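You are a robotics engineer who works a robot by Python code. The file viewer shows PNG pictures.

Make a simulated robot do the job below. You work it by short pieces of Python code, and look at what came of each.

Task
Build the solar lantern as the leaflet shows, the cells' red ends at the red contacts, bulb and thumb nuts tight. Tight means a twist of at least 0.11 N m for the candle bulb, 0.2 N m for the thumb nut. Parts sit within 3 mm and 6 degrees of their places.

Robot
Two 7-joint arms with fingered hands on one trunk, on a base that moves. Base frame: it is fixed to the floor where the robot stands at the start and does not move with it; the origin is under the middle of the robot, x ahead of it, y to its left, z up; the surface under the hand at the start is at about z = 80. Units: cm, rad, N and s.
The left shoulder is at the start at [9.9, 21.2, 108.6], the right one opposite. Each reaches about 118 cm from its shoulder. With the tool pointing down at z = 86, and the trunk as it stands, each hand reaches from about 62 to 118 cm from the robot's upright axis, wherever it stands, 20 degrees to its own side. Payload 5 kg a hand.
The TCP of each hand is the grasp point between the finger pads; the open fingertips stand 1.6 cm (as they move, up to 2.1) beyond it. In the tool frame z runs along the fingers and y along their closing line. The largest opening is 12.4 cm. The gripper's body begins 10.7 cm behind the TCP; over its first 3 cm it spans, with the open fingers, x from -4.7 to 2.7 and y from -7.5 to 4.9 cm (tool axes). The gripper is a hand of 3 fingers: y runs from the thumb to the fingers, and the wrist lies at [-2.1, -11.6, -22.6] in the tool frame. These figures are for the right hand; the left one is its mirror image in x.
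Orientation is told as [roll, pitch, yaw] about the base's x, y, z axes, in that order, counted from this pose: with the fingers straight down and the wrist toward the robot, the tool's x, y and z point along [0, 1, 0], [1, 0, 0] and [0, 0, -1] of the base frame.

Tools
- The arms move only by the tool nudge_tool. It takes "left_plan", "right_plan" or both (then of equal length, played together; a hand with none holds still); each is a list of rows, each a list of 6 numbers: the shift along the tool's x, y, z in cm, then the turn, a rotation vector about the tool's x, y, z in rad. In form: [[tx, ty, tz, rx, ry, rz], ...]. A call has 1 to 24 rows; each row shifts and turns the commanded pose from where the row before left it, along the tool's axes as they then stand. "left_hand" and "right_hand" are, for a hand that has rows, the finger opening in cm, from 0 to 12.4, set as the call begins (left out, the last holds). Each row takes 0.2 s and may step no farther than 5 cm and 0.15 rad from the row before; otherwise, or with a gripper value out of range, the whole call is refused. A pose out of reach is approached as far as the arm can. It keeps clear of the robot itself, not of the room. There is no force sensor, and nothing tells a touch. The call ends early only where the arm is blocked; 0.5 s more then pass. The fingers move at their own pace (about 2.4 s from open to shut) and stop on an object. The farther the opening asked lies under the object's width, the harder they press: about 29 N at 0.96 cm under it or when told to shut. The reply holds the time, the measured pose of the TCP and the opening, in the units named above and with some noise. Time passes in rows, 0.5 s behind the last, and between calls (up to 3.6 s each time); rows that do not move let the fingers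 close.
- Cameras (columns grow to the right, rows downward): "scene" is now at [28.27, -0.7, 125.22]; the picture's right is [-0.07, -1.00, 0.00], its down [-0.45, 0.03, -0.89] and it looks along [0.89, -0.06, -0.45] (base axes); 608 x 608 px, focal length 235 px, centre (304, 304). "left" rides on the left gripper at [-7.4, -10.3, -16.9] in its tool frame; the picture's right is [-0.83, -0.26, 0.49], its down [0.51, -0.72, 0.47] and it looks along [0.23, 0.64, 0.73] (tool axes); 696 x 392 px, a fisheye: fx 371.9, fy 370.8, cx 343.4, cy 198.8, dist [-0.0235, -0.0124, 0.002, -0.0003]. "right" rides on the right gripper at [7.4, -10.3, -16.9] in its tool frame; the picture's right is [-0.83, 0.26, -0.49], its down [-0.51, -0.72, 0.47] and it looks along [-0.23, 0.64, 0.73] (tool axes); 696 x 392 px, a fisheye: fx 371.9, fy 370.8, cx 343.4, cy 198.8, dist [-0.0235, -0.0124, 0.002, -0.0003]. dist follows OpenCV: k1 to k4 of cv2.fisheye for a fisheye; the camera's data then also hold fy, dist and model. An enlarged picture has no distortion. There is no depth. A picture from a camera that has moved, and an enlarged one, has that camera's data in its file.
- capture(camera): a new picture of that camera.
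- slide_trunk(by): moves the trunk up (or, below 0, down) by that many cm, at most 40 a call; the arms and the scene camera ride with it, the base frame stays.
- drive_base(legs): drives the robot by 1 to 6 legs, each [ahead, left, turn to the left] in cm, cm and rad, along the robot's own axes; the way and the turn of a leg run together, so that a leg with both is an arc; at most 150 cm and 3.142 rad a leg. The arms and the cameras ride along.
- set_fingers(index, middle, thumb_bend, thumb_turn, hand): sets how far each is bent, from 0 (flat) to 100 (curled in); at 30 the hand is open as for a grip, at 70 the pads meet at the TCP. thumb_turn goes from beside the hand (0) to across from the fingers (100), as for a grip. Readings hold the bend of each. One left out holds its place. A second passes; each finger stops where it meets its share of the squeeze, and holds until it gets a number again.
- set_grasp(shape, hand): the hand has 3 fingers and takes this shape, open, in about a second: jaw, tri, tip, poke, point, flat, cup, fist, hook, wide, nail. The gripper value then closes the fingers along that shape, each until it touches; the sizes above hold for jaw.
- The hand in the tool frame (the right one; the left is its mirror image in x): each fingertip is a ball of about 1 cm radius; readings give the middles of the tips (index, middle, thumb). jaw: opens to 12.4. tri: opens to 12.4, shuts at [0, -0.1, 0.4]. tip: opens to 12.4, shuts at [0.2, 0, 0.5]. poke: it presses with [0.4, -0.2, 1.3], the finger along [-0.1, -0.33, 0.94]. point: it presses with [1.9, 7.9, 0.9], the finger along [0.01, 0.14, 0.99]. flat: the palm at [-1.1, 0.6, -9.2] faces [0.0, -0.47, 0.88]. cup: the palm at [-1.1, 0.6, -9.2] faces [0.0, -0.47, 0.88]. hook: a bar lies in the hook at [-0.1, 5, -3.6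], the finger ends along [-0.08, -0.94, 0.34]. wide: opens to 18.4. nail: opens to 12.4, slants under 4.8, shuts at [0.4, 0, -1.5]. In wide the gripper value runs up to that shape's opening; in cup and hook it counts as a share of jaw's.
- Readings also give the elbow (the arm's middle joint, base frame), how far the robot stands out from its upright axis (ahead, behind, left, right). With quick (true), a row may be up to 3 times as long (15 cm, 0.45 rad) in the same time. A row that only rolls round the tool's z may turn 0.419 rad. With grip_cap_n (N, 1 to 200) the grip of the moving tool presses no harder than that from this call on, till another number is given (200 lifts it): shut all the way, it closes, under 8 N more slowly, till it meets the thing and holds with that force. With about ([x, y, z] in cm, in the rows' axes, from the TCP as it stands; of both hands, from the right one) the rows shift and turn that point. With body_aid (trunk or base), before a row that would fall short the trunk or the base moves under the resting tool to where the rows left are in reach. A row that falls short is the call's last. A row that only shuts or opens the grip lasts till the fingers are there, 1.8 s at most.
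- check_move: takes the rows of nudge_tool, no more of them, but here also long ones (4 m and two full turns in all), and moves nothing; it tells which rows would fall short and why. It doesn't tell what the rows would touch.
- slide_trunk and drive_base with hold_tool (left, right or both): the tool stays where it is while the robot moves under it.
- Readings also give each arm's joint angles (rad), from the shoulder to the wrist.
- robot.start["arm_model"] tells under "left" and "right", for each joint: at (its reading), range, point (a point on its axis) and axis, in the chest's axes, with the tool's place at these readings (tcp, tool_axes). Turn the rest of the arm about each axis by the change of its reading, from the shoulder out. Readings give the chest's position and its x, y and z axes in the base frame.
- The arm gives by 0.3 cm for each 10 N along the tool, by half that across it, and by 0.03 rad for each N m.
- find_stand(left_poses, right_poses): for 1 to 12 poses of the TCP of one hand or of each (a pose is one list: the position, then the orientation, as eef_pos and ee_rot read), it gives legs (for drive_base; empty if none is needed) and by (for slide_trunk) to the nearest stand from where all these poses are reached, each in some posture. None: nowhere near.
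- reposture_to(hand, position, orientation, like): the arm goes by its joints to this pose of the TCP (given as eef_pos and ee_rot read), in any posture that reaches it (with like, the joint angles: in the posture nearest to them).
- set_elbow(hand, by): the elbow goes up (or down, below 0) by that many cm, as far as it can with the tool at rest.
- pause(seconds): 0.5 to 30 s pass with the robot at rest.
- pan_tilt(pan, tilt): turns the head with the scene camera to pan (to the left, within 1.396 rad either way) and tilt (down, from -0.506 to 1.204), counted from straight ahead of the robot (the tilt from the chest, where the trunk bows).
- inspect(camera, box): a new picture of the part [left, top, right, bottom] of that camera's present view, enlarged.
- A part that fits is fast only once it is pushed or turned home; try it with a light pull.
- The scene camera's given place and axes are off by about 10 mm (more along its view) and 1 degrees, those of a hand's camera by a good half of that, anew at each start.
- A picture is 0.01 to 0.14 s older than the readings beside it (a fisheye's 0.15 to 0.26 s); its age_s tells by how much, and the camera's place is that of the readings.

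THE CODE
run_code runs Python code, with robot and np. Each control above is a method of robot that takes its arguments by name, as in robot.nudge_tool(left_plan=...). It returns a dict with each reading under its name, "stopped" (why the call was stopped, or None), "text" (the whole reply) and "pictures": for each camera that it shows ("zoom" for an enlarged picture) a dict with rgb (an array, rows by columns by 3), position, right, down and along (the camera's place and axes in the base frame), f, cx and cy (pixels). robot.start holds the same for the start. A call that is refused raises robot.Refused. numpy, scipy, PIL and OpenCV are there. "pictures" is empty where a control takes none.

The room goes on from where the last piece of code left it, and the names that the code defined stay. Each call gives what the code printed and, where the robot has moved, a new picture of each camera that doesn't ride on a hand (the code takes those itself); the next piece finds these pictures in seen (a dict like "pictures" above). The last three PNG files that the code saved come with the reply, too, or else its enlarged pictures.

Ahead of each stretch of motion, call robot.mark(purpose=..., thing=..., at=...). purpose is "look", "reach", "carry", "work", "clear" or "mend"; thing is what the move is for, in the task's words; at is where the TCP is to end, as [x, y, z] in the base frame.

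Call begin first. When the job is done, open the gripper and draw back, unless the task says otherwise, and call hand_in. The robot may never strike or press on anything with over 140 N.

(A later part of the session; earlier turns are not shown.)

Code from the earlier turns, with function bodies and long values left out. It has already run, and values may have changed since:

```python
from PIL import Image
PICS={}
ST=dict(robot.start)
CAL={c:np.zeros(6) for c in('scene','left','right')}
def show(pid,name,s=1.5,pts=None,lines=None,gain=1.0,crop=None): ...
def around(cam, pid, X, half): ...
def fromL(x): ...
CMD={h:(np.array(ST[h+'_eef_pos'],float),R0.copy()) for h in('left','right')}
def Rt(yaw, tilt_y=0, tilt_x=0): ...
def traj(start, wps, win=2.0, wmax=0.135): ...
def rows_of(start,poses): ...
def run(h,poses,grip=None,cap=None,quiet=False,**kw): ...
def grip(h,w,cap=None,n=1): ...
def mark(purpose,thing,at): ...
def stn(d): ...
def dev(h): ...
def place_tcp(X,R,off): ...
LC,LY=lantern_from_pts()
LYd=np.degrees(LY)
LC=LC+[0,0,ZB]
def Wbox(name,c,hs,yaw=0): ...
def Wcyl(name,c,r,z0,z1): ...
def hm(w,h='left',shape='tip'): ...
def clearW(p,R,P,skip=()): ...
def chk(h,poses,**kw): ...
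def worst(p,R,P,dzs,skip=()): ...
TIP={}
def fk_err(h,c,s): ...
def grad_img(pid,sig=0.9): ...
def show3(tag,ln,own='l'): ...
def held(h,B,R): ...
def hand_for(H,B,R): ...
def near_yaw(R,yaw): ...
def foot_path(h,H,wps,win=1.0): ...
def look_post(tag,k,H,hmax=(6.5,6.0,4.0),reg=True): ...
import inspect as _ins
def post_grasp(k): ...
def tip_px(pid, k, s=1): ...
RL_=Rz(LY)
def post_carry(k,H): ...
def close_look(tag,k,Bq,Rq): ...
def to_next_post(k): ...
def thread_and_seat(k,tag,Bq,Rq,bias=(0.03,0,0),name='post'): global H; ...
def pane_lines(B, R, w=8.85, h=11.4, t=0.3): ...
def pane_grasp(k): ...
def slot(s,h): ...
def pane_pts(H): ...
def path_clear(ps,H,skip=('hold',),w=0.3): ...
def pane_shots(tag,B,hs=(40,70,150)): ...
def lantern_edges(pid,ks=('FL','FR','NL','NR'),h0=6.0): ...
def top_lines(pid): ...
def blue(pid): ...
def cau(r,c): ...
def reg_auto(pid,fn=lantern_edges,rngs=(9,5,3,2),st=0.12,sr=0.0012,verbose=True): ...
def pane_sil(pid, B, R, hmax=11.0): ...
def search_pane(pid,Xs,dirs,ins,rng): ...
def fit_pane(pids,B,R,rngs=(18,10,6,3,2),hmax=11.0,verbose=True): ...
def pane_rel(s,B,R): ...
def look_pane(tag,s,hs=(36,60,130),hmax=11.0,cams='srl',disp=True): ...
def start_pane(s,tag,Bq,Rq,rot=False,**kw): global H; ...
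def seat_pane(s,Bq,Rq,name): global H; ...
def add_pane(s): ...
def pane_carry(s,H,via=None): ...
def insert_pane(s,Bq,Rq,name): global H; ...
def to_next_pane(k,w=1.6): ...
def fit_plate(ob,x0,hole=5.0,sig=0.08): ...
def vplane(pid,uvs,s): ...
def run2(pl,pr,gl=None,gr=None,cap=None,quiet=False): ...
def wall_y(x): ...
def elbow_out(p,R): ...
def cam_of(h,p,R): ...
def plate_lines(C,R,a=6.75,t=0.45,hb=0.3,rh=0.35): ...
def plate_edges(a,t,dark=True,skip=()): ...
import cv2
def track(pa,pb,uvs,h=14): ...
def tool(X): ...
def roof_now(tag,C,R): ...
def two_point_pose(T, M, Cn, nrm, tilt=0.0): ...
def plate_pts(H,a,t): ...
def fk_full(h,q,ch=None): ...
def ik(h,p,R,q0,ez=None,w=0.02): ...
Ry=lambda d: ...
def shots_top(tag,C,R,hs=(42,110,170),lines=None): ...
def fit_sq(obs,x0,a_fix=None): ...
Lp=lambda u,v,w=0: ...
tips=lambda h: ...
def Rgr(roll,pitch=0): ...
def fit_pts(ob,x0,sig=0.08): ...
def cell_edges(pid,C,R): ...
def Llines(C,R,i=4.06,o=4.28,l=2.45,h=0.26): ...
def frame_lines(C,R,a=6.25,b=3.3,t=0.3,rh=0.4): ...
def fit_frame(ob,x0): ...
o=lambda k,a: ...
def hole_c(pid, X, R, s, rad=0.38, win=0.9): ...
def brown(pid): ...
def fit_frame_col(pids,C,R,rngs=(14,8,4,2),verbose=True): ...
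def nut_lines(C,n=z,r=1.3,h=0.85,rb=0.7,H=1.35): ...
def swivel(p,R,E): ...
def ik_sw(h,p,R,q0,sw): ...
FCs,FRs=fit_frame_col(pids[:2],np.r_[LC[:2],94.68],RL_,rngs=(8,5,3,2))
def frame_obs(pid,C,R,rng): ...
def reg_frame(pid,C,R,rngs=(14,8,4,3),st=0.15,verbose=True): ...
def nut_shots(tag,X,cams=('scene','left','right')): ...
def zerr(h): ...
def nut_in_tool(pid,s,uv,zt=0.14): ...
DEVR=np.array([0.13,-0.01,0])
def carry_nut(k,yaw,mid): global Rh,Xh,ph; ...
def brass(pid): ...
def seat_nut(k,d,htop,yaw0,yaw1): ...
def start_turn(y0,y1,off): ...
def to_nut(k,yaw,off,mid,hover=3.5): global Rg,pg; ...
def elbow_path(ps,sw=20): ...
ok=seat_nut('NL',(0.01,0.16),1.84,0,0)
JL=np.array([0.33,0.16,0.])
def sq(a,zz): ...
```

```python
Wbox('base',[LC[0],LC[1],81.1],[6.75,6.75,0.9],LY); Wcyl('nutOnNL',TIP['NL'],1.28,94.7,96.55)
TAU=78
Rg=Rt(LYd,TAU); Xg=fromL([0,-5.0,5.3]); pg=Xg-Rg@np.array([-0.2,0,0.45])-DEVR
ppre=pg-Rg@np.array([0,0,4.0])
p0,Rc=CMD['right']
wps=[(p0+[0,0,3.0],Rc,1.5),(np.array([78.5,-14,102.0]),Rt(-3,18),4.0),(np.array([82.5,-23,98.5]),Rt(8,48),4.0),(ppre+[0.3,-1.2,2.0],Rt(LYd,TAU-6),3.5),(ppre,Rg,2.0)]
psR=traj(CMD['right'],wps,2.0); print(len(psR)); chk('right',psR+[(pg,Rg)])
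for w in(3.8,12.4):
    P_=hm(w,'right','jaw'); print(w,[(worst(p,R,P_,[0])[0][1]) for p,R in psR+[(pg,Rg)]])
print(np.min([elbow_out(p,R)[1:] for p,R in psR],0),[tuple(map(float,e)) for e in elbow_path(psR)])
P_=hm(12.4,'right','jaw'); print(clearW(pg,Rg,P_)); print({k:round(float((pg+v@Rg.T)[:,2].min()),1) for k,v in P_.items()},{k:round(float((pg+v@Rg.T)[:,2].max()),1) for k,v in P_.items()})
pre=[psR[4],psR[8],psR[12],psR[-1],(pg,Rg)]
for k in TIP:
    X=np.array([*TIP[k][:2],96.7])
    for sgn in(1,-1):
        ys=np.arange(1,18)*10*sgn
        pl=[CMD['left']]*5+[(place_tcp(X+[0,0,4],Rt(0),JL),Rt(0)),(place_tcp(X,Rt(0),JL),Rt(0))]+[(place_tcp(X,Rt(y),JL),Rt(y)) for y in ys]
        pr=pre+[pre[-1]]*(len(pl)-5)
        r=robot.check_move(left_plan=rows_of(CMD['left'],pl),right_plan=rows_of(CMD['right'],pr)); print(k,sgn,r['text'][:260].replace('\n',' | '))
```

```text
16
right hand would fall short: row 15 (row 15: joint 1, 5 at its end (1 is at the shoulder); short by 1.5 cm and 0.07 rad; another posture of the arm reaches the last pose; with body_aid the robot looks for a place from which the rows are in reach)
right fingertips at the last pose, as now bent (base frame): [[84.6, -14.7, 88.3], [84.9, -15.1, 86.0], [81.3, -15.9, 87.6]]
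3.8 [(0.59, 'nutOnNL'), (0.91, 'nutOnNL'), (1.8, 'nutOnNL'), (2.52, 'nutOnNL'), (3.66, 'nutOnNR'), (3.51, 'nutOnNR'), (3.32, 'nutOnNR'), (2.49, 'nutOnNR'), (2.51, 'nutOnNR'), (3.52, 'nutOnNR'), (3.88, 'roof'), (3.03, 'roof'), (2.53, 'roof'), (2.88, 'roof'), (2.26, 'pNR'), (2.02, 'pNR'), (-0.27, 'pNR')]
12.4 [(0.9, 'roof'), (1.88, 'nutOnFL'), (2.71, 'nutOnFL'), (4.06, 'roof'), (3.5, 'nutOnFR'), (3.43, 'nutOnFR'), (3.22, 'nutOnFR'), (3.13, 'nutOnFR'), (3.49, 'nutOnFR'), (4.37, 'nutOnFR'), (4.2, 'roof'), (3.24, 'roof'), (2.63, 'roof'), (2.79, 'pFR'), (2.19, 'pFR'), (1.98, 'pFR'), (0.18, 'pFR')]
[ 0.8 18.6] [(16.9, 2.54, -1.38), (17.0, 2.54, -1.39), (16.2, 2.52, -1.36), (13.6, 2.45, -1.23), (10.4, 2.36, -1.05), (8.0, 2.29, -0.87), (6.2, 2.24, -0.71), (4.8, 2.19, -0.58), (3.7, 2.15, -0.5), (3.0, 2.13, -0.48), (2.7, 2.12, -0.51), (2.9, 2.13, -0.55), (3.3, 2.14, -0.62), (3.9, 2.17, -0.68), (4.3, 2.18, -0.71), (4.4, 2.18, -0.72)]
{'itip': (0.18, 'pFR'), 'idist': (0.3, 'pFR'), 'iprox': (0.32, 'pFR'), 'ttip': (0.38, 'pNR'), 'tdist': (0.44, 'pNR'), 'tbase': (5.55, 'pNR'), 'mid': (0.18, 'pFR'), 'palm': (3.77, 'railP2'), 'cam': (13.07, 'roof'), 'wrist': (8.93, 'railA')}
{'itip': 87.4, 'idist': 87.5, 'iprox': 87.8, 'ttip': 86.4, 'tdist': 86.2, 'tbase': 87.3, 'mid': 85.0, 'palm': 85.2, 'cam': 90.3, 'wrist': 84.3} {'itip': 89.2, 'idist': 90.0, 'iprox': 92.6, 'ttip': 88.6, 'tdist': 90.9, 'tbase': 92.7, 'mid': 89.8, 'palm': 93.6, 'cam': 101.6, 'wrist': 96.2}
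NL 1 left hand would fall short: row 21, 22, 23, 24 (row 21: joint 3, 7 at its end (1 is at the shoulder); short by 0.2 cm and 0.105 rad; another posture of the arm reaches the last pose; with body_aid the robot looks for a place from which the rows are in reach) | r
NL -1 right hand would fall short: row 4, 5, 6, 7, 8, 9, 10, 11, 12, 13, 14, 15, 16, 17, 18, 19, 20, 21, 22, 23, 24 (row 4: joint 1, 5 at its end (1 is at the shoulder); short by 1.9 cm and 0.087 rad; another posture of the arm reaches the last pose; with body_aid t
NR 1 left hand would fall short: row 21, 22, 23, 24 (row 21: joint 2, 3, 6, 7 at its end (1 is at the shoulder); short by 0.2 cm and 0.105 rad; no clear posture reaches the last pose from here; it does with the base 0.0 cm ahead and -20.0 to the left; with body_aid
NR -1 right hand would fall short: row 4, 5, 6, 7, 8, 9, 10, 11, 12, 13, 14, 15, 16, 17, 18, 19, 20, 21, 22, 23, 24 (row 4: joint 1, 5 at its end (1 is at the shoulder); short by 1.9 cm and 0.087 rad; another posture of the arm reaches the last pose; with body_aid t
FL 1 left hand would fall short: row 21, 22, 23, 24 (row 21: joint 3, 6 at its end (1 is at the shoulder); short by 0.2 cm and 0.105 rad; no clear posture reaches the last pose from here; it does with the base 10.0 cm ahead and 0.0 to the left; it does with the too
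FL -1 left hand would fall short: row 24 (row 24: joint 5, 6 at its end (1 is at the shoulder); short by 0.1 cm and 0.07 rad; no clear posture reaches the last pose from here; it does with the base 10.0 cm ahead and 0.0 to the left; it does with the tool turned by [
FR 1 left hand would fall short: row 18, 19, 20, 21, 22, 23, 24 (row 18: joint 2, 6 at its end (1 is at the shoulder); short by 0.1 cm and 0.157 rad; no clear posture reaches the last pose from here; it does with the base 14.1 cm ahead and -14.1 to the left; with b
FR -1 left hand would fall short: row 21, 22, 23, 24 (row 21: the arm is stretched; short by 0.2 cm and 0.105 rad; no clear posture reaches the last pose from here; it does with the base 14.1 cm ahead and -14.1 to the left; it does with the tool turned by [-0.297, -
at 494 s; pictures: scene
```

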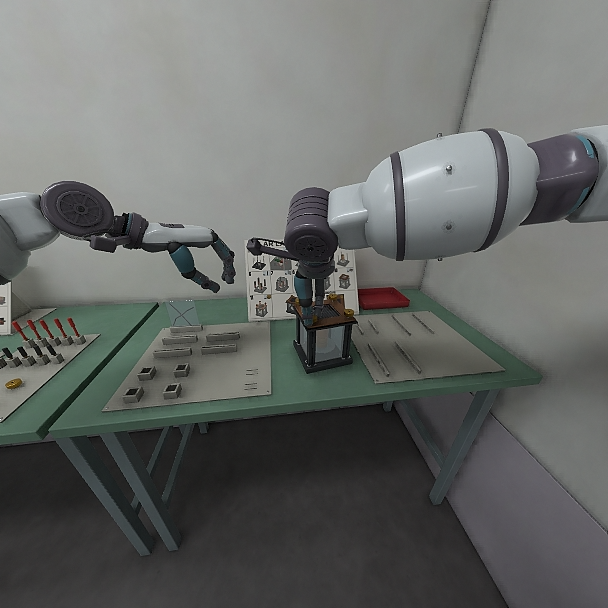

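```python
np.set_printoptions(linewidth=200)
q0=np.array(ST['right_joint angles']); print('swivel now',swivel(*CMD['right'],np.array(ST['right_elbow'])))
for TAU in(55,62,70,78):
  Rg=Rt(LYd,TAU); pg=Xg-Rg@np.array([-0.2,0,0.45])
  for sw in(-20,0,20,40):
    q=q0.copy()
    for s in np.linspace(0.1,1,6):
        R=Rt(-15+(LYd+15)*s,TAU*s); p=CMD['right'][0]*(1-s)+pg*s
        q,E,e=ik_sw('right',p,R,q,35*(1-s)+sw*s)
    print(TAU,sw,np.round(q,2),np.round(E,1),round(E[1]-wall_y(E[0])-9.5,1),round(e,3))
```

```text
swivel now 21.730372356364224
55 -20 [-1.51  2.23  2.2   1.6   1.89 -0.81  0.43] [ 37.5 -57.3  93.1] 5.8 0.0
55 0 [-1.12  2.14  1.62  1.6   2.28 -0.58  0.23] [ 38.5 -59.4 103.4] 3.6 0.0
55 20 [-0.71  2.2   1.03  1.6   2.91 -0.45 -0.22] [ 40.3 -57.9 113.7] 5.0 0.0
55 40 [-0.44  2.37  0.58  1.6   3.66 -0.48 -0.8 ] [ 42.8 -53.1 122.7] 9.6 0.0
62 -20 [-1.55  2.23  2.22  1.56  2.04 -0.77  0.34] [ 37.  -57.2  92.1] 5.9 0.0
62 0 [-1.17  2.15  1.64  1.56  2.49 -0.58  0.09] [ 38.3 -59.4 102.1] 3.7 0.0
62 20 [-0.76  2.2   1.05  1.56  3.13 -0.49 -0.39] [ 40.4 -58.  112.1] 4.8 0.0
62 40 [-0.49  2.36  0.59  1.56  3.79 -0.57 -0.87] [ 43.2 -53.4 120.9] 9.3 0.0
70 -20 [-1.59  2.24  2.23  1.53  2.22 -0.75  0.24] [ 36.6 -57.   90.7] 6.2 0.0
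70 0 [-1.22  2.15  1.67  1.53  2.72 -0.59 -0.07] [ 38.1 -59.2 100.5] 3.9 0.0
70 20 [-0.82  2.2   1.07  1.53  3.35 -0.56 -0.53] [ 40.6 -58.  110.2] 4.9 0.0
70 40 [-0.56  2.35  0.61  1.53  0.76  0.68  2.23] [ 43.8 -53.6 118.7] 9.0 0.0
78 -20 [-1.63  2.25  2.24  1.49  2.41 -0.74  0.14] [ 36.2 -56.5  89.4] 6.6 0.0
78 0 [-1.28  2.16  1.69  1.49  2.93 -0.62 -0.21] [ 38.1 -58.8  98.8] 4.2 0.0
78 20 [-0.89  2.21  1.1   1.49  3.51 -0.64 -0.62] [ 40.9 -57.8 108.2] 5.0 0.0
78 40 [-0.63  2.35  0.64  1.49  0.85  0.79  2.21] [ 44.4 -53.6 116.5] 9.0 0.0
at 494 s; pictures: none, as the robot has not moved
```

```python
TAU=60
Rg=Rt(LYd,TAU); Xg=fromL([0,-4.6,3.7]); pg=Xg-Rg@np.array([0,0,0.45])-DEVR
ppre=pg-Rg@np.array([0,0,4.5])
p0,Rc=CMD['right']
wps=[(p0+[0,0,3.0],Rc,1.5),(np.array([78.5,-14,102.0]),Rt(-3,16),4.0),(np.array([82.8,-23,98.5]),Rt(8,42),4.0),(ppre+[0.35,-1.5,2.5],Rt(LYd,TAU-4),3.5),(ppre,Rg,2.0)]
psR=traj(CMD['right'],wps,2.0); print(len(psR),pg,ppre); chk('right',psR+[(pg,Rg)])
for w in(3.8,12.4):
    P_=hm(w,'right','jaw'); print(w,[(worst(p,R,P_,[0])[0][1]) for p,R in psR+[(pg,Rg)]])
print(np.min([elbow_out(p,R)[1:] for p,R in psR],0))
P_=hm(12.4,'right','jaw'); print(clearW(pg,Rg,P_)); print({k:round(float((pg+v@Rg.T)[:,2].min()),1) for k,v in P_.items()},{k:round(float((pg+v@Rg.T)[:,2].max()),1) for k,v in P_.items()})
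pre=[psR[4],psR[8],psR[11],psR[-1],(pg,Rg)]
for k in TIP:
    X=np.array([*TIP[k][:2],96.7])
    for sgn in(1,-1):
        ys=np.arange(1,18)*10*sgn
        pl=[CMD['left']]*5+[(place_tcp(X+[0,0,4],Rt(0),JL),Rt(0)),(place_tcp(X,Rt(0),JL),Rt(0))]+[(place_tcp(X,Rt(y),JL),Rt(y)) for y in ys]
        pr=pre+[pre[-1]]*(len(pl)-5)
        r=robot.check_move(left_plan=rows_of(CMD['left'],pl),right_plan=rows_of(CMD['right'],pr)); print(k,sgn,r['text'][:170].replace('\n',' | '))
for k in TIP:
    X=np.array([*TIP[k][:2],96.7]); q=np.array(ST['left_joint angles']); out={}
    q,e=ik('left',place_tcp(X,Rt(-50),JL),Rt(-50),q); qs=q.copy()
    for rng in(range(-50,131,10),range(-50,-171,-10)):
        q=qs.copy()
        for y in rng: q,e=ik('left',place_tcp(X,Rt(y),JL),Rt(y),q); out[y]=q.copy()
    ys=sorted(out); print(k,[(y,round(float(np.abs(out[b]-out[y]).max()/0.1745),1)) for y,b in zip(ys,ys[1:])]); print('   ',[(y,np.round(out[y],2).tolist()) for y in(-170,-50,60,130)])
```

```text
15 [ 83.107 -15.303  85.925] [ 84.032 -19.089  88.175]
every row is in reach
right fingertips at the last pose, as now bent (base frame): [[84.4, -14.2, 86.4], [84.9, -15.3, 84.3], [81.3, -15.5, 85.8]]
3.8 [(0.59, 'nutOnNL'), (0.9, 'nutOnNL'), (1.78, 'nutOnNL'), (2.52, 'nutOnNL'), (3.66, 'nutOnNR'), (3.52, 'nutOnNR'), (3.05, 'nutOnNR'), (2.29, 'nutOnNR'), (2.97, 'nutOnNR'), (3.78, 'nutOnNR'), (3.04, 'roof'), (2.3, 'roof'), (2.4, 'pFR'), (1.76, 'pFR'), (1.56, 'pFR'), (-0.54, 'pNR')]
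12.4 [(0.9, 'roof'), (1.87, 'nutOnFL'), (2.68, 'nutOnFL'), (4.08, 'roof'), (3.52, 'nutOnFR'), (3.42, 'nutOnFR'), (3.25, 'nutOnFR'), (3.11, 'nutOnFR'), (3.9, 'nutOnFR'), (4.28, 'roof'), (3.27, 'roof'), (2.38, 'roof'), (2.27, 'pFR'), (1.63, 'pFR'), (1.43, 'pFR'), (0.18, 'pFR')]
[ 1.2 20.9]
{'itip': (0.18, 'pFR'), 'idist': (0.23, 'pFR'), 'iprox': (0.18, 'pFR'), 'ttip': (0.38, 'pNR'), 'tdist': (0.36, 'pNR'), 'tbase': (4.08, 'roof'), 'mid': (0.18, 'pFR'), 'palm': (4.77, 'roof'), 'cam': (10.12, 'roof'), 'wrist': (12.99, 'railA')}
{'itip': 85.5, 'idist': 85.6, 'iprox': 86.5, 'ttip': 84.6, 'tdist': 84.7, 'tbase': 88.1, 'mid': 83.3, 'palm': 87.2, 'cam': 94.3, 'wrist': 89.4} {'itip': 87.3, 'idist': 88.7, 'iprox': 93.6, 'ttip': 86.8, 'tdist': 91.1, 'tbase': 94.5, 'mid': 91.1, 'palm': 96.4, 'cam': 104.3, 'wrist': 101.4}
NL 1 left hand would fall short: row 21, 22, 23, 24 (row 21: joint 3, 7 at its end (1 is at the shoulder); short by 0.2 cm and 0.105 rad; another posture of the arm reaches th
NL -1 every row is in reach | left fingertips at the last pose, as now bent (base frame): [[74.2, -5.8, 96.0], [74.6, -8.2, 96.0], [77.8, -6.0, 96.2]] | right fingertips at the las
NR 1 left hand would fall short: row 21, 22, 23, 24 (row 21: joint 2, 3, 6, 7 at its end (1 is at the shoulder); short by 0.2 cm and 0.105 rad; no clear posture reaches the la
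NR -1 every row is in reach | left fingertips at the last pose, as now bent (base frame): [[76.5, -15.5, 96.0], [77.0, -17.9, 96.0], [80.1, -15.8, 96.2]] | right fingertips at the 
FL 1 left hand would fall short: row 21, 22, 23, 24 (row 21: joint 3, 6 at its end (1 is at the shoulder); short by 0.2 cm and 0.105 rad; no clear posture reaches the last pos
FL -1 left hand would fall short: row 24 (row 24: joint 5, 6 at its end (1 is at the shoulder); short by 0.1 cm and 0.07 rad; no clear posture reaches the last pose from here; 
FR 1 left hand would fall short: row 18, 19, 20, 21, 22, 23, 24 (row 18: joint 2, 6 at its end (1 is at the shoulder); short by 0.1 cm and 0.157 rad; no clear posture reaches 
FR -1 left hand would fall short: row 21, 22, 23, 24 (row 21: the arm is stretched; short by 0.2 cm and 0.105 rad; no clear posture reaches the last pose from here; it does wit
NL [(-170, 0.9), (-160, 0.9), (-150, 0.9), (-140, 0.9), (-130, 0.9), (-120, 1.0), (-110, 1.0), (-100, 1.1), (-90, 1.3), (-80, 1.4), (-70, 1.5), (-60, 1.6), (-50, 1.5), (-40, 1.4), (-30, 1.2), (-20, 1.1), (-10, 1.0), (0, 0.9), (10, 0.8), (20, 0.8), (30, 0.8), (40, 0.7), (50, 0.7), (60, 0.7), (70, 0.7), (80, 0.7), (90, 0.8), (100, 0.8), (110, 0.8), (120, 0.8)]
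    [(-170, [2.27, 0.16, -1.43, 1.04, 2.17, -2.0, -1.89]), (-50, [2.52, 0.55, -1.75, 1.78, 1.58, -0.9, 0.42]), (60, [2.64, 0.15, -1.89, 1.57, 1.56, -1.8, 2.34]), (130, [2.54, 0.01, -1.9, 1.09, 2.11, -2.09, 3.28])]
NR [(-170, 1.0), (-160, 1.0), (-150, 1.0), (-140, 1.0), (-130, 1.0), (-120, 1.0), (-110, 1.1), (-100, 1.2), (-90, 1.3), (-80, 1.4), (-70, 1.5), (-60, 1.6), (-50, 1.5), (-40, 1.4), (-30, 1.2), (-20, 1.1), (-10, 0.9), (0, 0.9), (10, 0.8), (20, 0.7), (30, 0.7), (40, 0.7), (50, 0.6), (60, 0.6), (70, 0.6), (80, 0.7), (90, 0.7), (100, 0.7), (110, 0.8), (120, 0.8)]
    [(-170, [2.29, -0.11, -1.44, 0.67, 2.12, -2.04, -1.99]), (-50, [2.52, 0.34, -1.76, 1.61, 1.59, -0.88, 0.46]), (60, [2.65, -0.08, -1.95, 1.3, 1.64, -1.76, 2.28]), (130, [2.48, -0.27, -1.94, 0.67, 2.09, -2.17, 3.14])]
FL [(-170, 1.3), (-160, 1.2), (-150, 1.1), (-140, 1.0), (-130, 1.0), (-120, 1.0), (-110, 1.0), (-100, 1.1), (-90, 1.2), (-80, 1.3), (-70, 1.4), (-60, 1.5), (-50, 1.6), (-40, 1.5), (-30, 1.4), (-20, 1.2), (-10, 1.1), (0, 1.0), (10, 0.9), (20, 0.8), (30, 0.7), (40, 0.7), (50, 0.6), (60, 0.6), (70, 0.6), (80, 0.6), (90, 0.6), (100, 0.6), (110, 0.7), (120, 0.7)]
    [(-170, [2.32, -0.11, -1.55, 0.35, 2.06, -2.18, -2.34]), (-50, [2.48, 0.49, -1.76, 1.51, 1.73, -0.9, 0.15]), (60, [2.63, 0.1, -2.0, 1.31, 1.55, -1.69, 2.13]), (130, [2.46, -0.15, -1.98, 0.6, 1.94, -2.17, 2.91])]
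FR [(-170, 1.0), (-160, 1.7), (-150, 0.9), (-140, 1.3), (-130, 1.5), (-120, 1.2), (-110, 1.1), (-100, 1.2), (-90, 1.3), (-80, 1.3), (-70, 1.5), (-60, 1.5), (-50, 1.6), (-40, 1.5), (-30, 1.4), (-20, 1.2), (-10, 1.0), (0, 0.9), (10, 0.8), (20, 0.7), (30, 0.6), (40, 0.6), (50, 0.6), (60, 0.7), (70, 0.8), (80, 1.0), (90, 1.7), (100, 0.7), (110, 1.1), (120, 1.9)]
    [(-170, [2.37, -0.3, -2.05, 0.16, 2.53, -2.08, -2.4]), (-50, [2.47, 0.29, -1.76, 1.32, 1.75, -0.89, 0.17]), (60, [2.61, -0.15, -2.06, 1.0, 1.65, -1.67, 2.05]), (130, [2.41, -0.45, -2.44, 0.16, 2.28, -2.16, 2.72])]
at 494 s; pictures: scene
```

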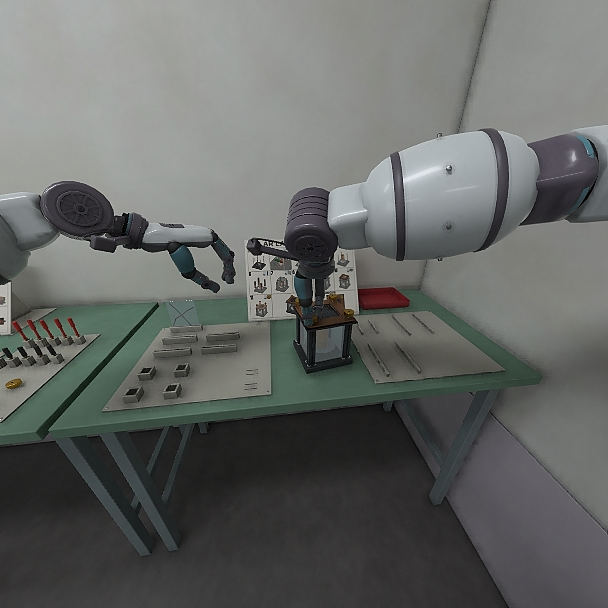

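```python
p0,Rc=CMD['right']
pg=pg-0.08*RL_[:,0]*(-1); ppre=pg-Rg@np.array([0,0,4.0])
mark('clear','thumb nut',p0+[0,0,3.0])
run('right',[(p0,Rc),(p0,Rc),(p0+[0,0,0.5],Rc),(p0+[0,0,1.7],Rc),(p0+[0,-0.3,3.0],Rc)],grip=3.8); print(ST['right_fingertips'])
wps=[(np.array([78.5,-14,102.0]),Rt(-3,16),4.0),(np.array([82.8,-23,98.5]),Rt(8,42),4.0),(ppre+[0.35,-1.8,2.5],Rt(LYd,TAU-4),3.5),(ppre,Rg,2.0)]
psR=traj(CMD['right'],wps,2.0); r=chk('right',psR+[(pg,Rg)])
P_=hm(12.4,'right','jaw'); print([(worst(p,R,P_,[0])[0][1]) for p,R in psR+[(pg,Rg)]])
if 'every row' in r['text']:
    mark('reach','lantern',pg); run('right',psR+[psR[-1]],grip=12.4); print(ST['right_fingertips'],ST['right_joint angles'],ST['right_elbow'],ST['chest position'])
    around('scene','sSt',fromL([0,-3,6]),48); around('right','rSt',fromL([0,-4,5]),190); around('left','lSt',fromL([0,0,9]),110)
```

```text
right t 496.7 pos [75.83 -6.53 99.7 ] err [-0.058 -0.024  0.04 ] rot err(deg) [ 0.025 -0.126 -0.298] w 3.96 stopped None
[[0.93, 2.9, 0.52], [-1.54, 2.84, 0.45], [-0.05, -2.96, 0.29]]
every row is in reach
right fingertips at the last pose, as now bent (base frame): [[85.9, -13.7, 86.5], [86.1, -14.9, 84.4], [80.3, -15.7, 85.8]]
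[(3.26, 'nutOnFL'), (3.99, 'nutOnFR'), (3.51, 'nutOnFR'), (3.4, 'nutOnFR'), (3.25, 'nutOnFR'), (3.15, 'nutOnFR'), (4.04, 'nutOnFR'), (4.13, 'roof'), (3.04, 'roof'), (2.35, 'roof'), (2.0, 'pFR'), (1.33, 'pFR'), (1.1, 'pFR'), (0.21, 'pFR')]
right t 499.5 pos [ 84.09 -18.66  87.92] err [ 0.083 -0.011 -0.005] rot err(deg) [-0.067 -0.016  0.017] w 12.21 stopped None
[[0.87, 7.11, 0.39], [-1.7, 7.22, 0.46], [0.03, -7.22, 0.23]] [-1.089, 2.131, 1.543, 1.518, 2.564, -0.607, 0.002] [38.1, -59.76, 104.77] [8.3, -0.13, 110.08]
at 500 s; pictures: scene, 1966_zoom.png, 1968_zoom.png, 1970_zoom.png
```

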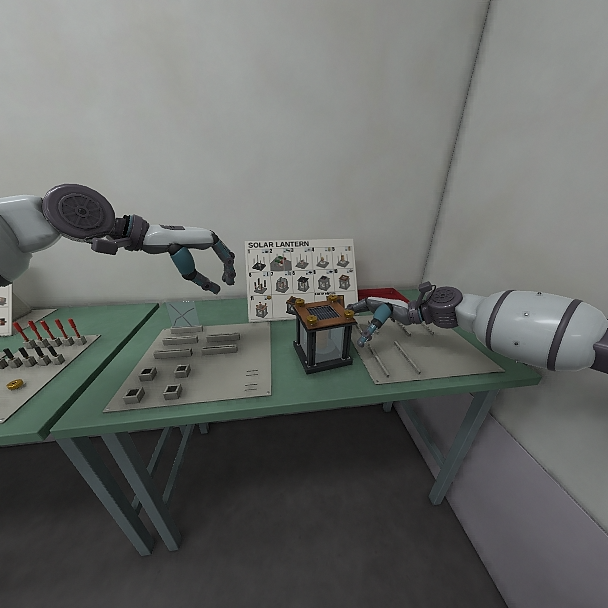

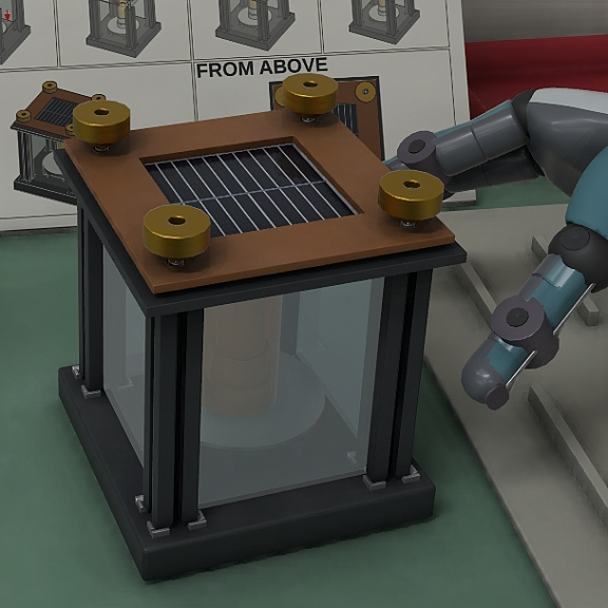

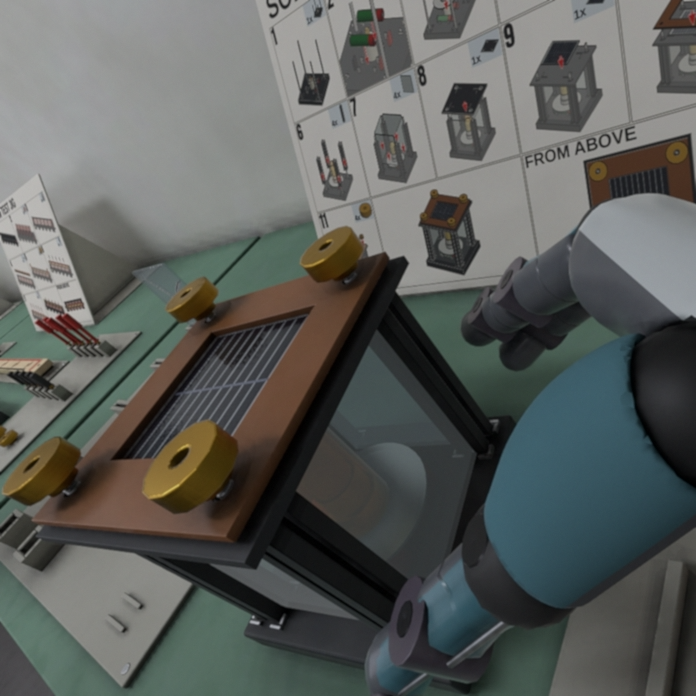

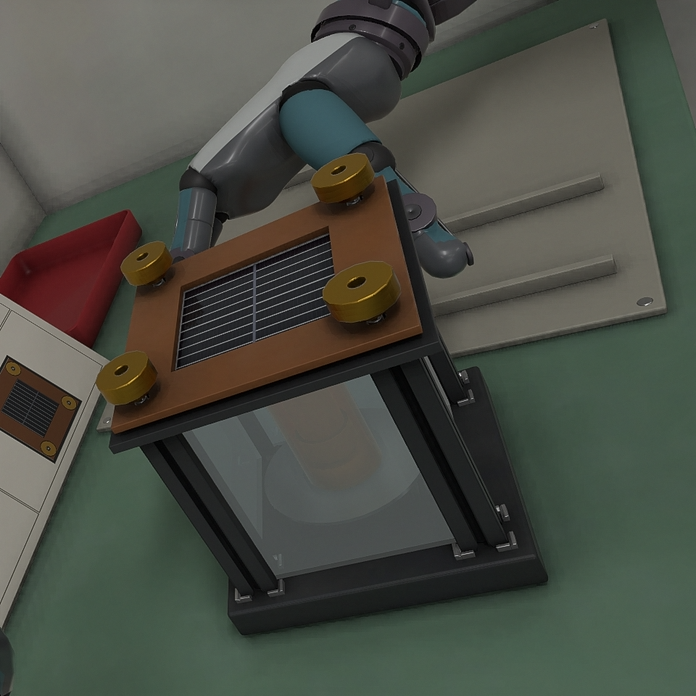

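```python
for pid in('rSt','lSt','sSt'):
    key=stn(PICS[pid]); print(pid,key,CAL.get(key))
    try: reg_frame(pid,FCs,FRs)
    except Exception as e: print(e)
def post_lines(ks=('NL','NR','FL','FR')):
    L=[]
    for k in ks:
        B=TIP[k]*[1,1,0]
        for a in(-1,1):
            for b in(-1,1): L.append([B+RL_@[a*.9,b*.9,82.0],B+RL_@[a*.9,b*.9,93.5]])
    return L
show('rSt','a.png',1.4,lines=post_lines(('NR','FR'))+[sq(6.75,82)],pts=tips('right'),gain=1.6)
print({k:RL_.T@(v-LC) for k,v in tips('right').items()}); dev('right')
```

```text
rSt ('right', np.float64(76.75), np.float64(-31.76), np.float64(102.78)) None
  regF rSt [-0.043  0.177  0.115] n 265 med 0.5
lSt ('left', np.float64(63.57), np.float64(23.24), np.float64(115.98)) None
  regF lSt [-0.018  0.029  0.039] n 258 med 0.52
sSt ('scene', np.float64(28.25), np.float64(-0.7), np.float64(125.41)) None
  regF sSt [ 0.268 -0.031 -0.12 ] n 251 med 0.27
{'i': array([ 7.066, -7.64 ,  6.483]), 'm': array([ 7.176, -8.865,  4.223]), 't': array([-7.264, -8.199,  5.836])}
  dev right [ 84.171 -18.756  87.902] off [ 0.164 -0.107 -0.023] [-0.101 -0.02  -0.092]
at 500 s; pictures: a.png
```

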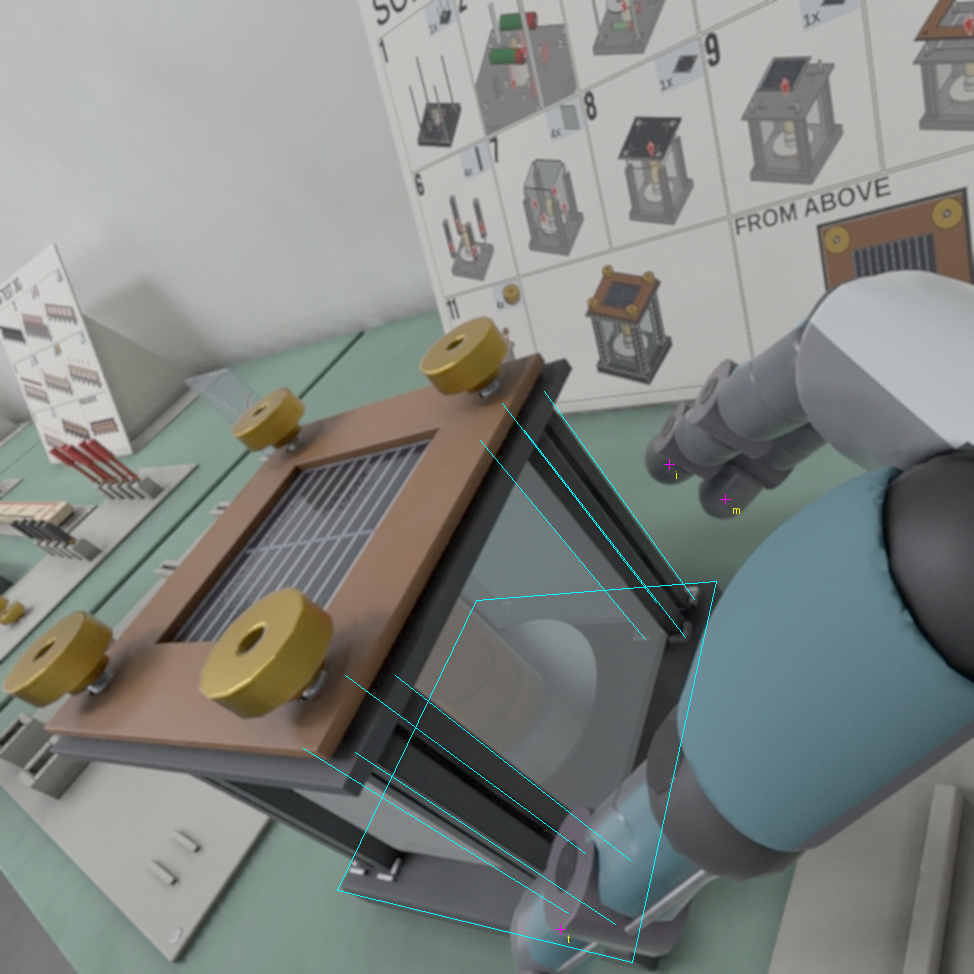

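```python
pg=pg-0.05*RL_[:,0]
p0,_=CMD['right']; ps=[(p0+(pg-p0)*s,Rg) for s in(0.2,0.5,0.8,1.0)]
mark('reach','lantern',pg); run('right',ps); print(ST['right_fingertips'])
grip('right',10.5,16)
around('scene','sSt2',fromL([0,-3,6]),48); around('left','lSt2',fromL([0,0,9]),110); around('right','rSt2',fromL([0,-2,8]),190)
print({k:RL_.T@(v-LC) for k,v in tips('right').items()}); dev('right'); print(ST['right_joint angles'],ST['right_elbow'],ST['chest position'])
```

```text
right t 500.8 pos [ 83.19 -15.5   85.95] err [ 0.054 -0.204  0.025] rot err(deg) [-0.178 -0.043 -0.441] w 12.2 stopped None
[[0.97, 7.34, 0.32], [-1.7, 7.22, 0.46], [0.04, -7.29, 0.13]]
right t 505.9 pos [ 83.49 -15.38  86.  ] err [ 0.354 -0.084  0.075] rot err(deg) [-0.024  0.053 -0.498] w 11.31 stopped None
  tips [[0.8, 6.99, 0.36], [-1.43, 6.53, 0.5], [0.0, -6.78, 0.29]] bend [31.0, 34.0, 34.0, 97.0]
{'i': array([ 6.896, -4.237,  4.438]), 'm': array([ 6.436, -5.231,  2.437]), 't': array([-6.874, -4.698,  3.78 ])}
  dev right [ 83.53  -15.551  85.971] off [ 0.394 -0.255  0.046] [-0.073 -0.036 -0.643]
[-1.101, 2.152, 1.518, 1.564, 2.545, -0.525, 0.021] [38.64, -59.14, 104.18] [8.31, -0.16, 110.07]
at 507 s; pictures: scene, 1976_zoom.png, 1978_zoom.png, 1980_zoom.png
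```

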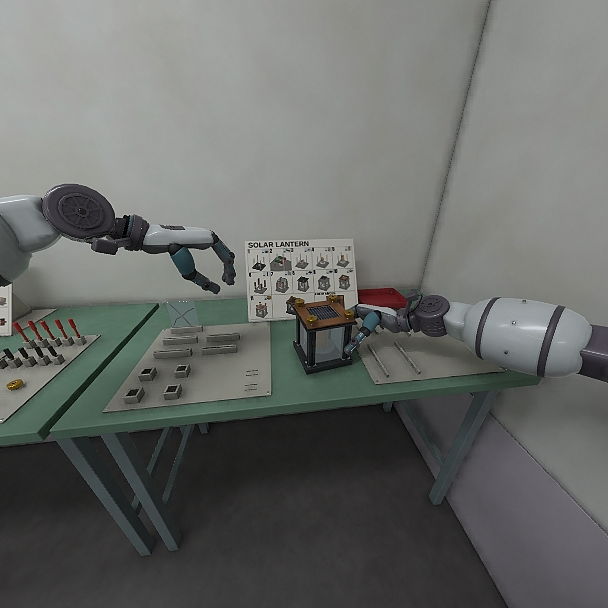

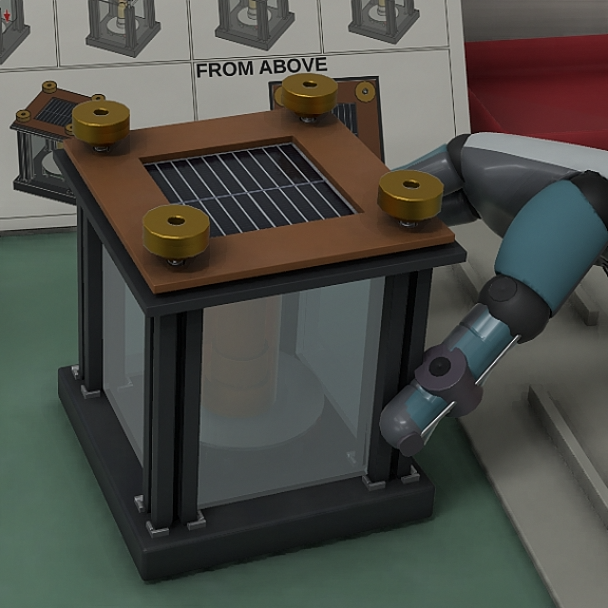

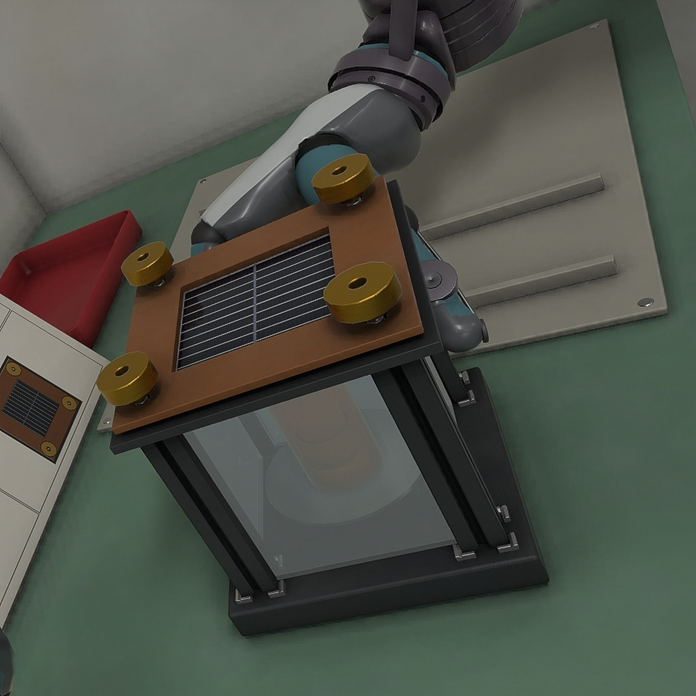

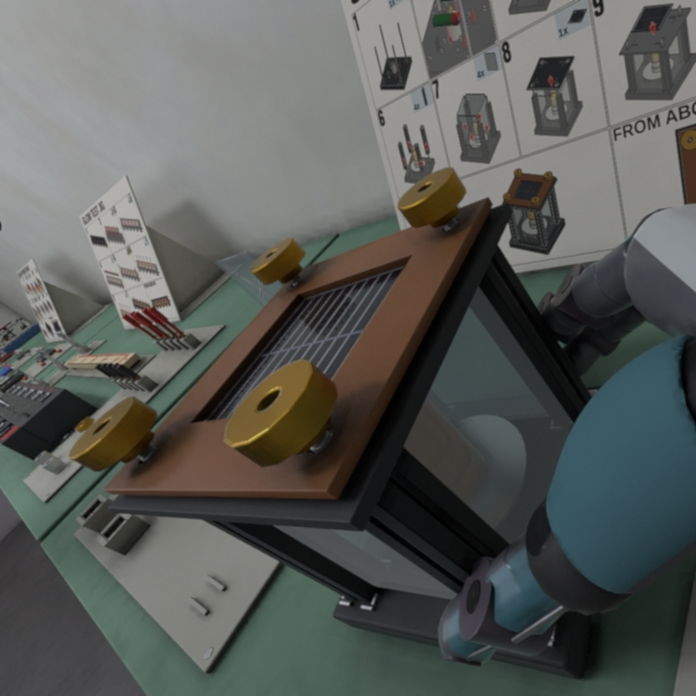

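```python
for pid in('rSt2','lSt2','sSt2'):
    key=stn(PICS[pid]); print(pid,key,CAL.get(key))
    try: reg_frame(pid,FCs,FRs)
    except Exception as e: print(e)
    print('   ',CAL.get(key))
def flow(a,b,pts,win=21):
    A=cv2.cvtColor(PICS[a]['rgb'],cv2.COLOR_RGB2GRAY); B_=cv2.cvtColor(PICS[b]['rgb'],cv2.COLOR_RGB2GRAY)
    f=np.array(pts,np.float32).reshape(-1,1,2); g,st,_=cv2.calcOpticalFlowPyrLK(A,B_,f,None,winSize=(win,win),maxLevel=2); return np.round((g-f)[:,0],2)
print('left',flow('lSt','lSt2',[(644,301),(600,180),(133,215),(505,545),(463,553),(243,597),(548,582),(420,333),(178,368),(358,282),(120,370)]))
print('scene',flow('sSt','sSt2',[(232,68),(460,40),(160,528),(197,520),(374,484),(91,390),(155,290),(362,213),(176,220),(411,183)]))
print(ST['right_fingertips'],ST['right_eef_pos'],ST['right_ee_rot'],fk_err('right',CMD['right'],ST))
show('rSt2','a.png',1.4,lines=post_lines(('NR','FR'))+[sq(6.75,82)],pts=tips('right'),gain=1.8)
```

```text
rSt2 ('right', np.float64(75.98), np.float64(-28.49), np.float64(100.84)) None
  regF rSt2 [-0.073  0.237 -0.082] n 264 med 0.27
    [-0.073  0.237 -0.082  0.     0.     0.   ]
lSt2 ('left', np.float64(63.59), np.float64(23.21), np.float64(115.98)) None
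  regF lSt2 [-0.088  0.161  0.129] n 259 med 0.52
    [-0.088  0.161  0.129  0.     0.     0.   ]
sSt2 ('scene', np.float64(28.26), np.float64(-0.74), np.float64(125.4)) None
  regF sSt2 [ 0.231 -0.002 -0.098] n 253 med 0.46
    [ 0.231 -0.002 -0.098  0.     0.     0.   ]
left [[0.9  0.62]
 [0.22 0.84]
 [0.2  0.71]
 [1.04 0.97]
 [0.82 0.92]
 [0.62 0.83]
 [0.54 0.37]
 [1.34 0.18]
 [0.63 0.55]
 [1.05 0.78]
 [0.61 0.75]]
scene [[-0.39 -0.12]
 [-0.31  0.13]
 [-0.48 -0.  ]
 [-0.57  0.11]
 [-0.6   0.05]
 [-0.5   0.09]
 [ 0.33 -0.09]
 [-0.31 -0.66]
 [-0.7   0.01]
 [48.    8.68]]
[[0.8, 6.99, 0.36], [-1.43, 6.53, 0.5], [0.0, -6.78, 0.29]] [83.49, -15.38, 86.0] [1.047, 0.001, 0.231] (array([ 0.353, -0.434,  0.131]), array([-0.114, -0.078, -0.591]))
at 507 s; pictures: a.png
```

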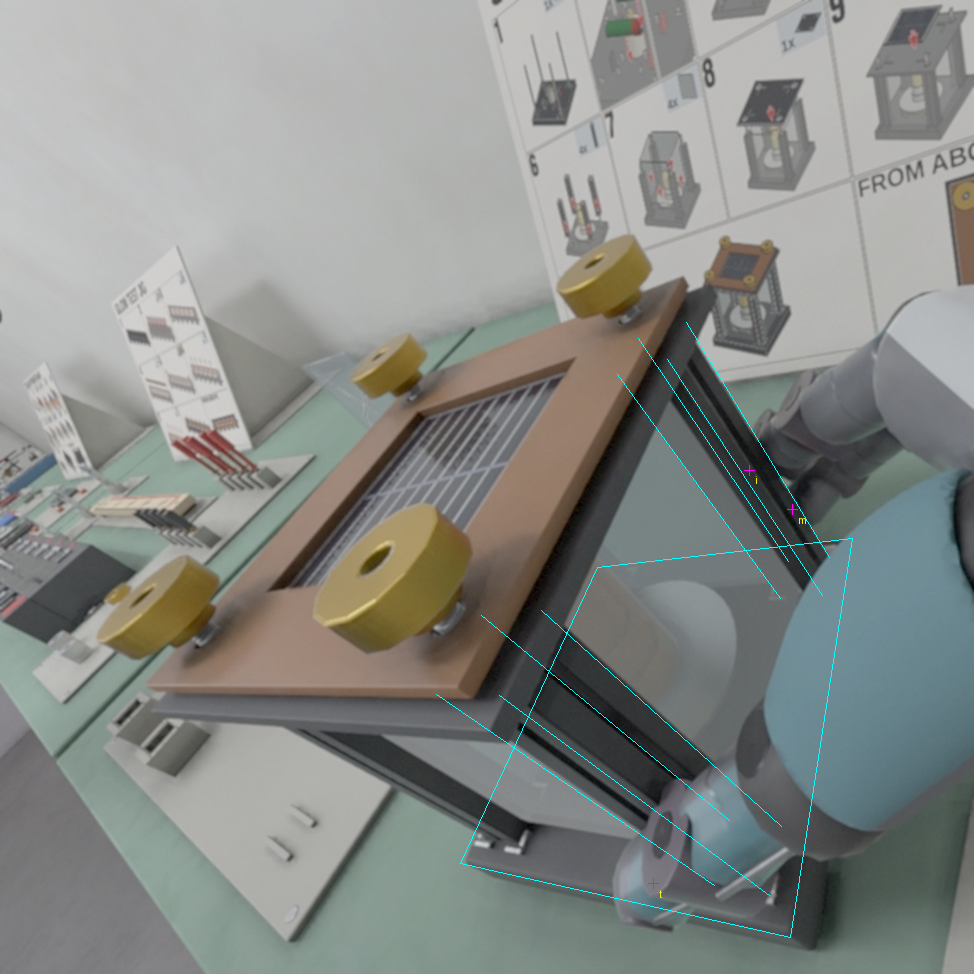

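```python
HALF={'NR':62,'NL':48,'FR':40,'FL':32}
def nutz(tag,ks=('NL','NR','FL','FR'),cams=('right',),name='a.png',sz=460):
    ims=[]
    for cam in cams:
        for k in ks:
            pid=cam[0]+tag+k; around(cam,pid,TIP[k]-[0,0,0.6],HALF[k] if cam=='right' else (9 if cam=='scene' else 50))
            a=PICS[pid]['rgb']; a=(255*(a/255.)**(1/1.5)).astype(np.uint8); ims.append(np.array(Image.fromarray(a).resize((sz,sz),Image.BICUBIC)))
    n=len(ims); c=2 if n<=4 else 4
    while len(ims)%c: ims.append(ims[0]*0)
    Image.fromarray(np.vstack([np.hstack(ims[i:i+c]) for i in range(0,len(ims),c)])).save(name)
nutz('0'); nutz('0',cams=('scene',),name='b.png')
```

```text
at 512 s; pictures: a.png, b.png
```

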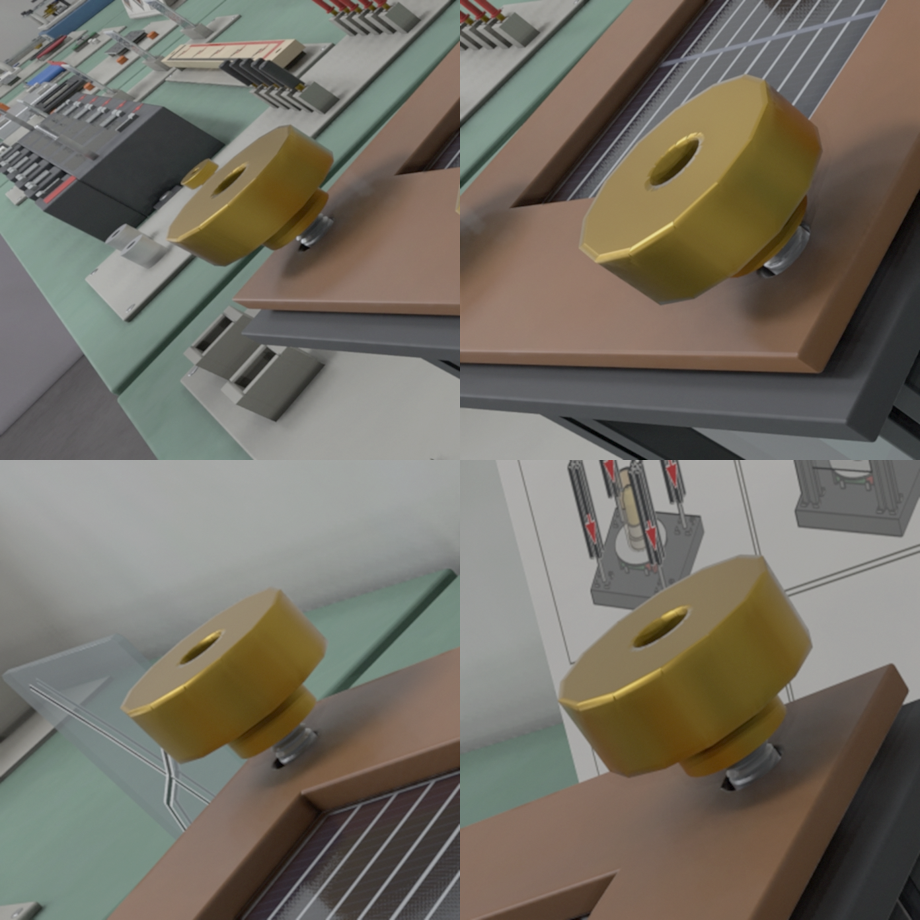

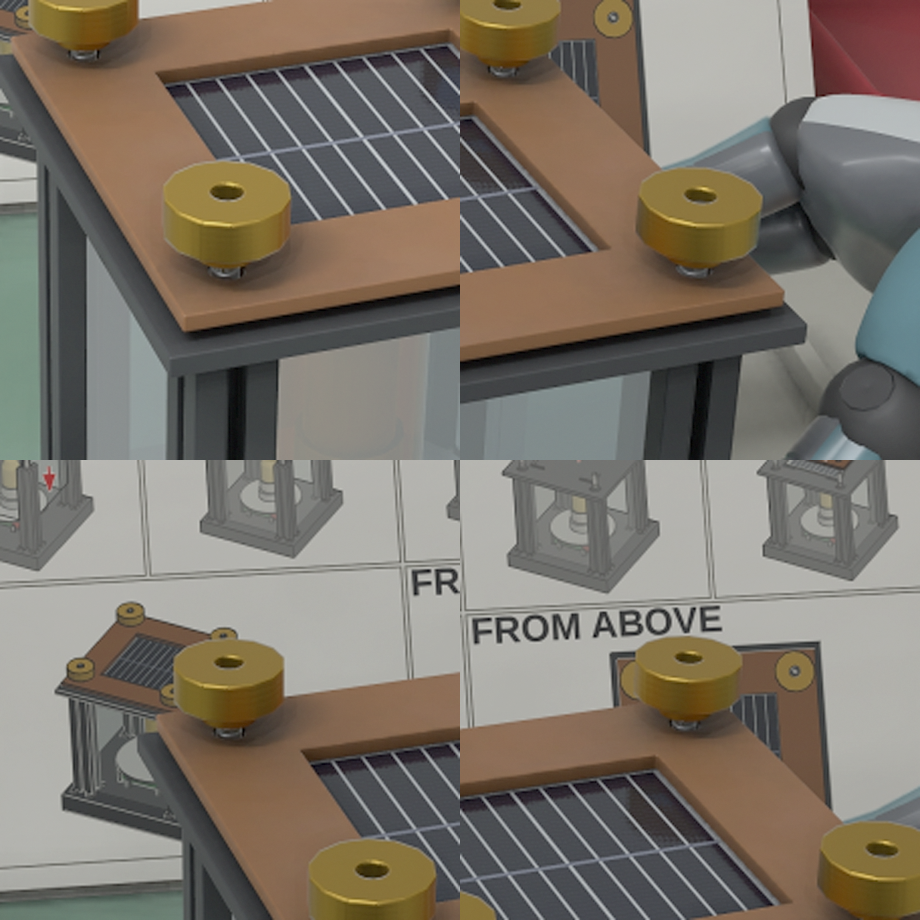

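```python
for i in range(3):
    r=robot.capture(camera='scene'); print({k:r.get(k) for k in('time_s','right_eef_pos','right_ee_rot','right_width','right_fingertips','right_bend')})
print(r['text'][:600])
around('scene','sSt3',fromL([0,-3,6]),48); around('left','lSt3',fromL([0,0,9]),110)
print('left',flow('lSt2','lSt3',[(644,301),(600,180),(133,215),(505,545),(463,553),(243,597),(548,582),(420,333),(178,368),(358,282),(120,370),(462,330)]).tolist())
print('scene',flow('sSt2','sSt3',[(232,68),(460,40),(160,528),(197,520),(374,484),(91,390),(155,290),(362,213),(176,220),(440,365),(500,295)]).tolist())
```

```text
{'time_s': None, 'right_eef_pos': None, 'right_ee_rot': None, 'right_width': None, 'right_fingertips': None, 'right_bend': None}
{'time_s': None, 'right_eef_pos': None, 'right_ee_rot': None, 'right_width': None, 'right_fingertips': None, 'right_bend': None}
{'time_s': None, 'right_eef_pos': None, 'right_ee_rot': None, 'right_width': None, 'right_fingertips': None, 'right_bend': None}
taken
left [[-0.029999999329447746, 0.029999999329447746], [-0.17000000178813934, 0.15000000596046448], [-0.1599999964237213, 0.019999999552965164], [0.14000000059604645, 0.3700000047683716], [0.25, 0.33000001311302185], [0.009999999776482582, 0.14000000059604645], [0.029999999329447746, 0.23999999463558197], [0.009999999776482582, 0.44999998807907104], [0.05000000074505806, 0.1599999964237213], [0.029999999329447746, 0.30000001192092896], [0.019999999552965164, 0.03999999910593033], [3.180000066757202, -3.0899999141693115]]
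scene [[-0.2199999988079071, -0.03999999910593033], [-0.1899999976158142, 0.1899999976158142], [-0.46000000834465027, 0.09000000357627869], [-0.5600000023841858, 0.14000000059604645], [-0.25999999046325684, 0.1899999976158142], [-0.30000001192092896, 0.05999999865889549], [-0.6800000071525574, 0.15000000596046448], [-0.3100000023841858, 0.3100000023841858], [-0.6700000166893005, 0.07999999821186066], [-1.3300000429153442, -2.819999933242798], [-4.440000057220459, -4.429999828338623]]
at 515 s; pictures: 2003_zoom.png, 2005_zoom.png
```

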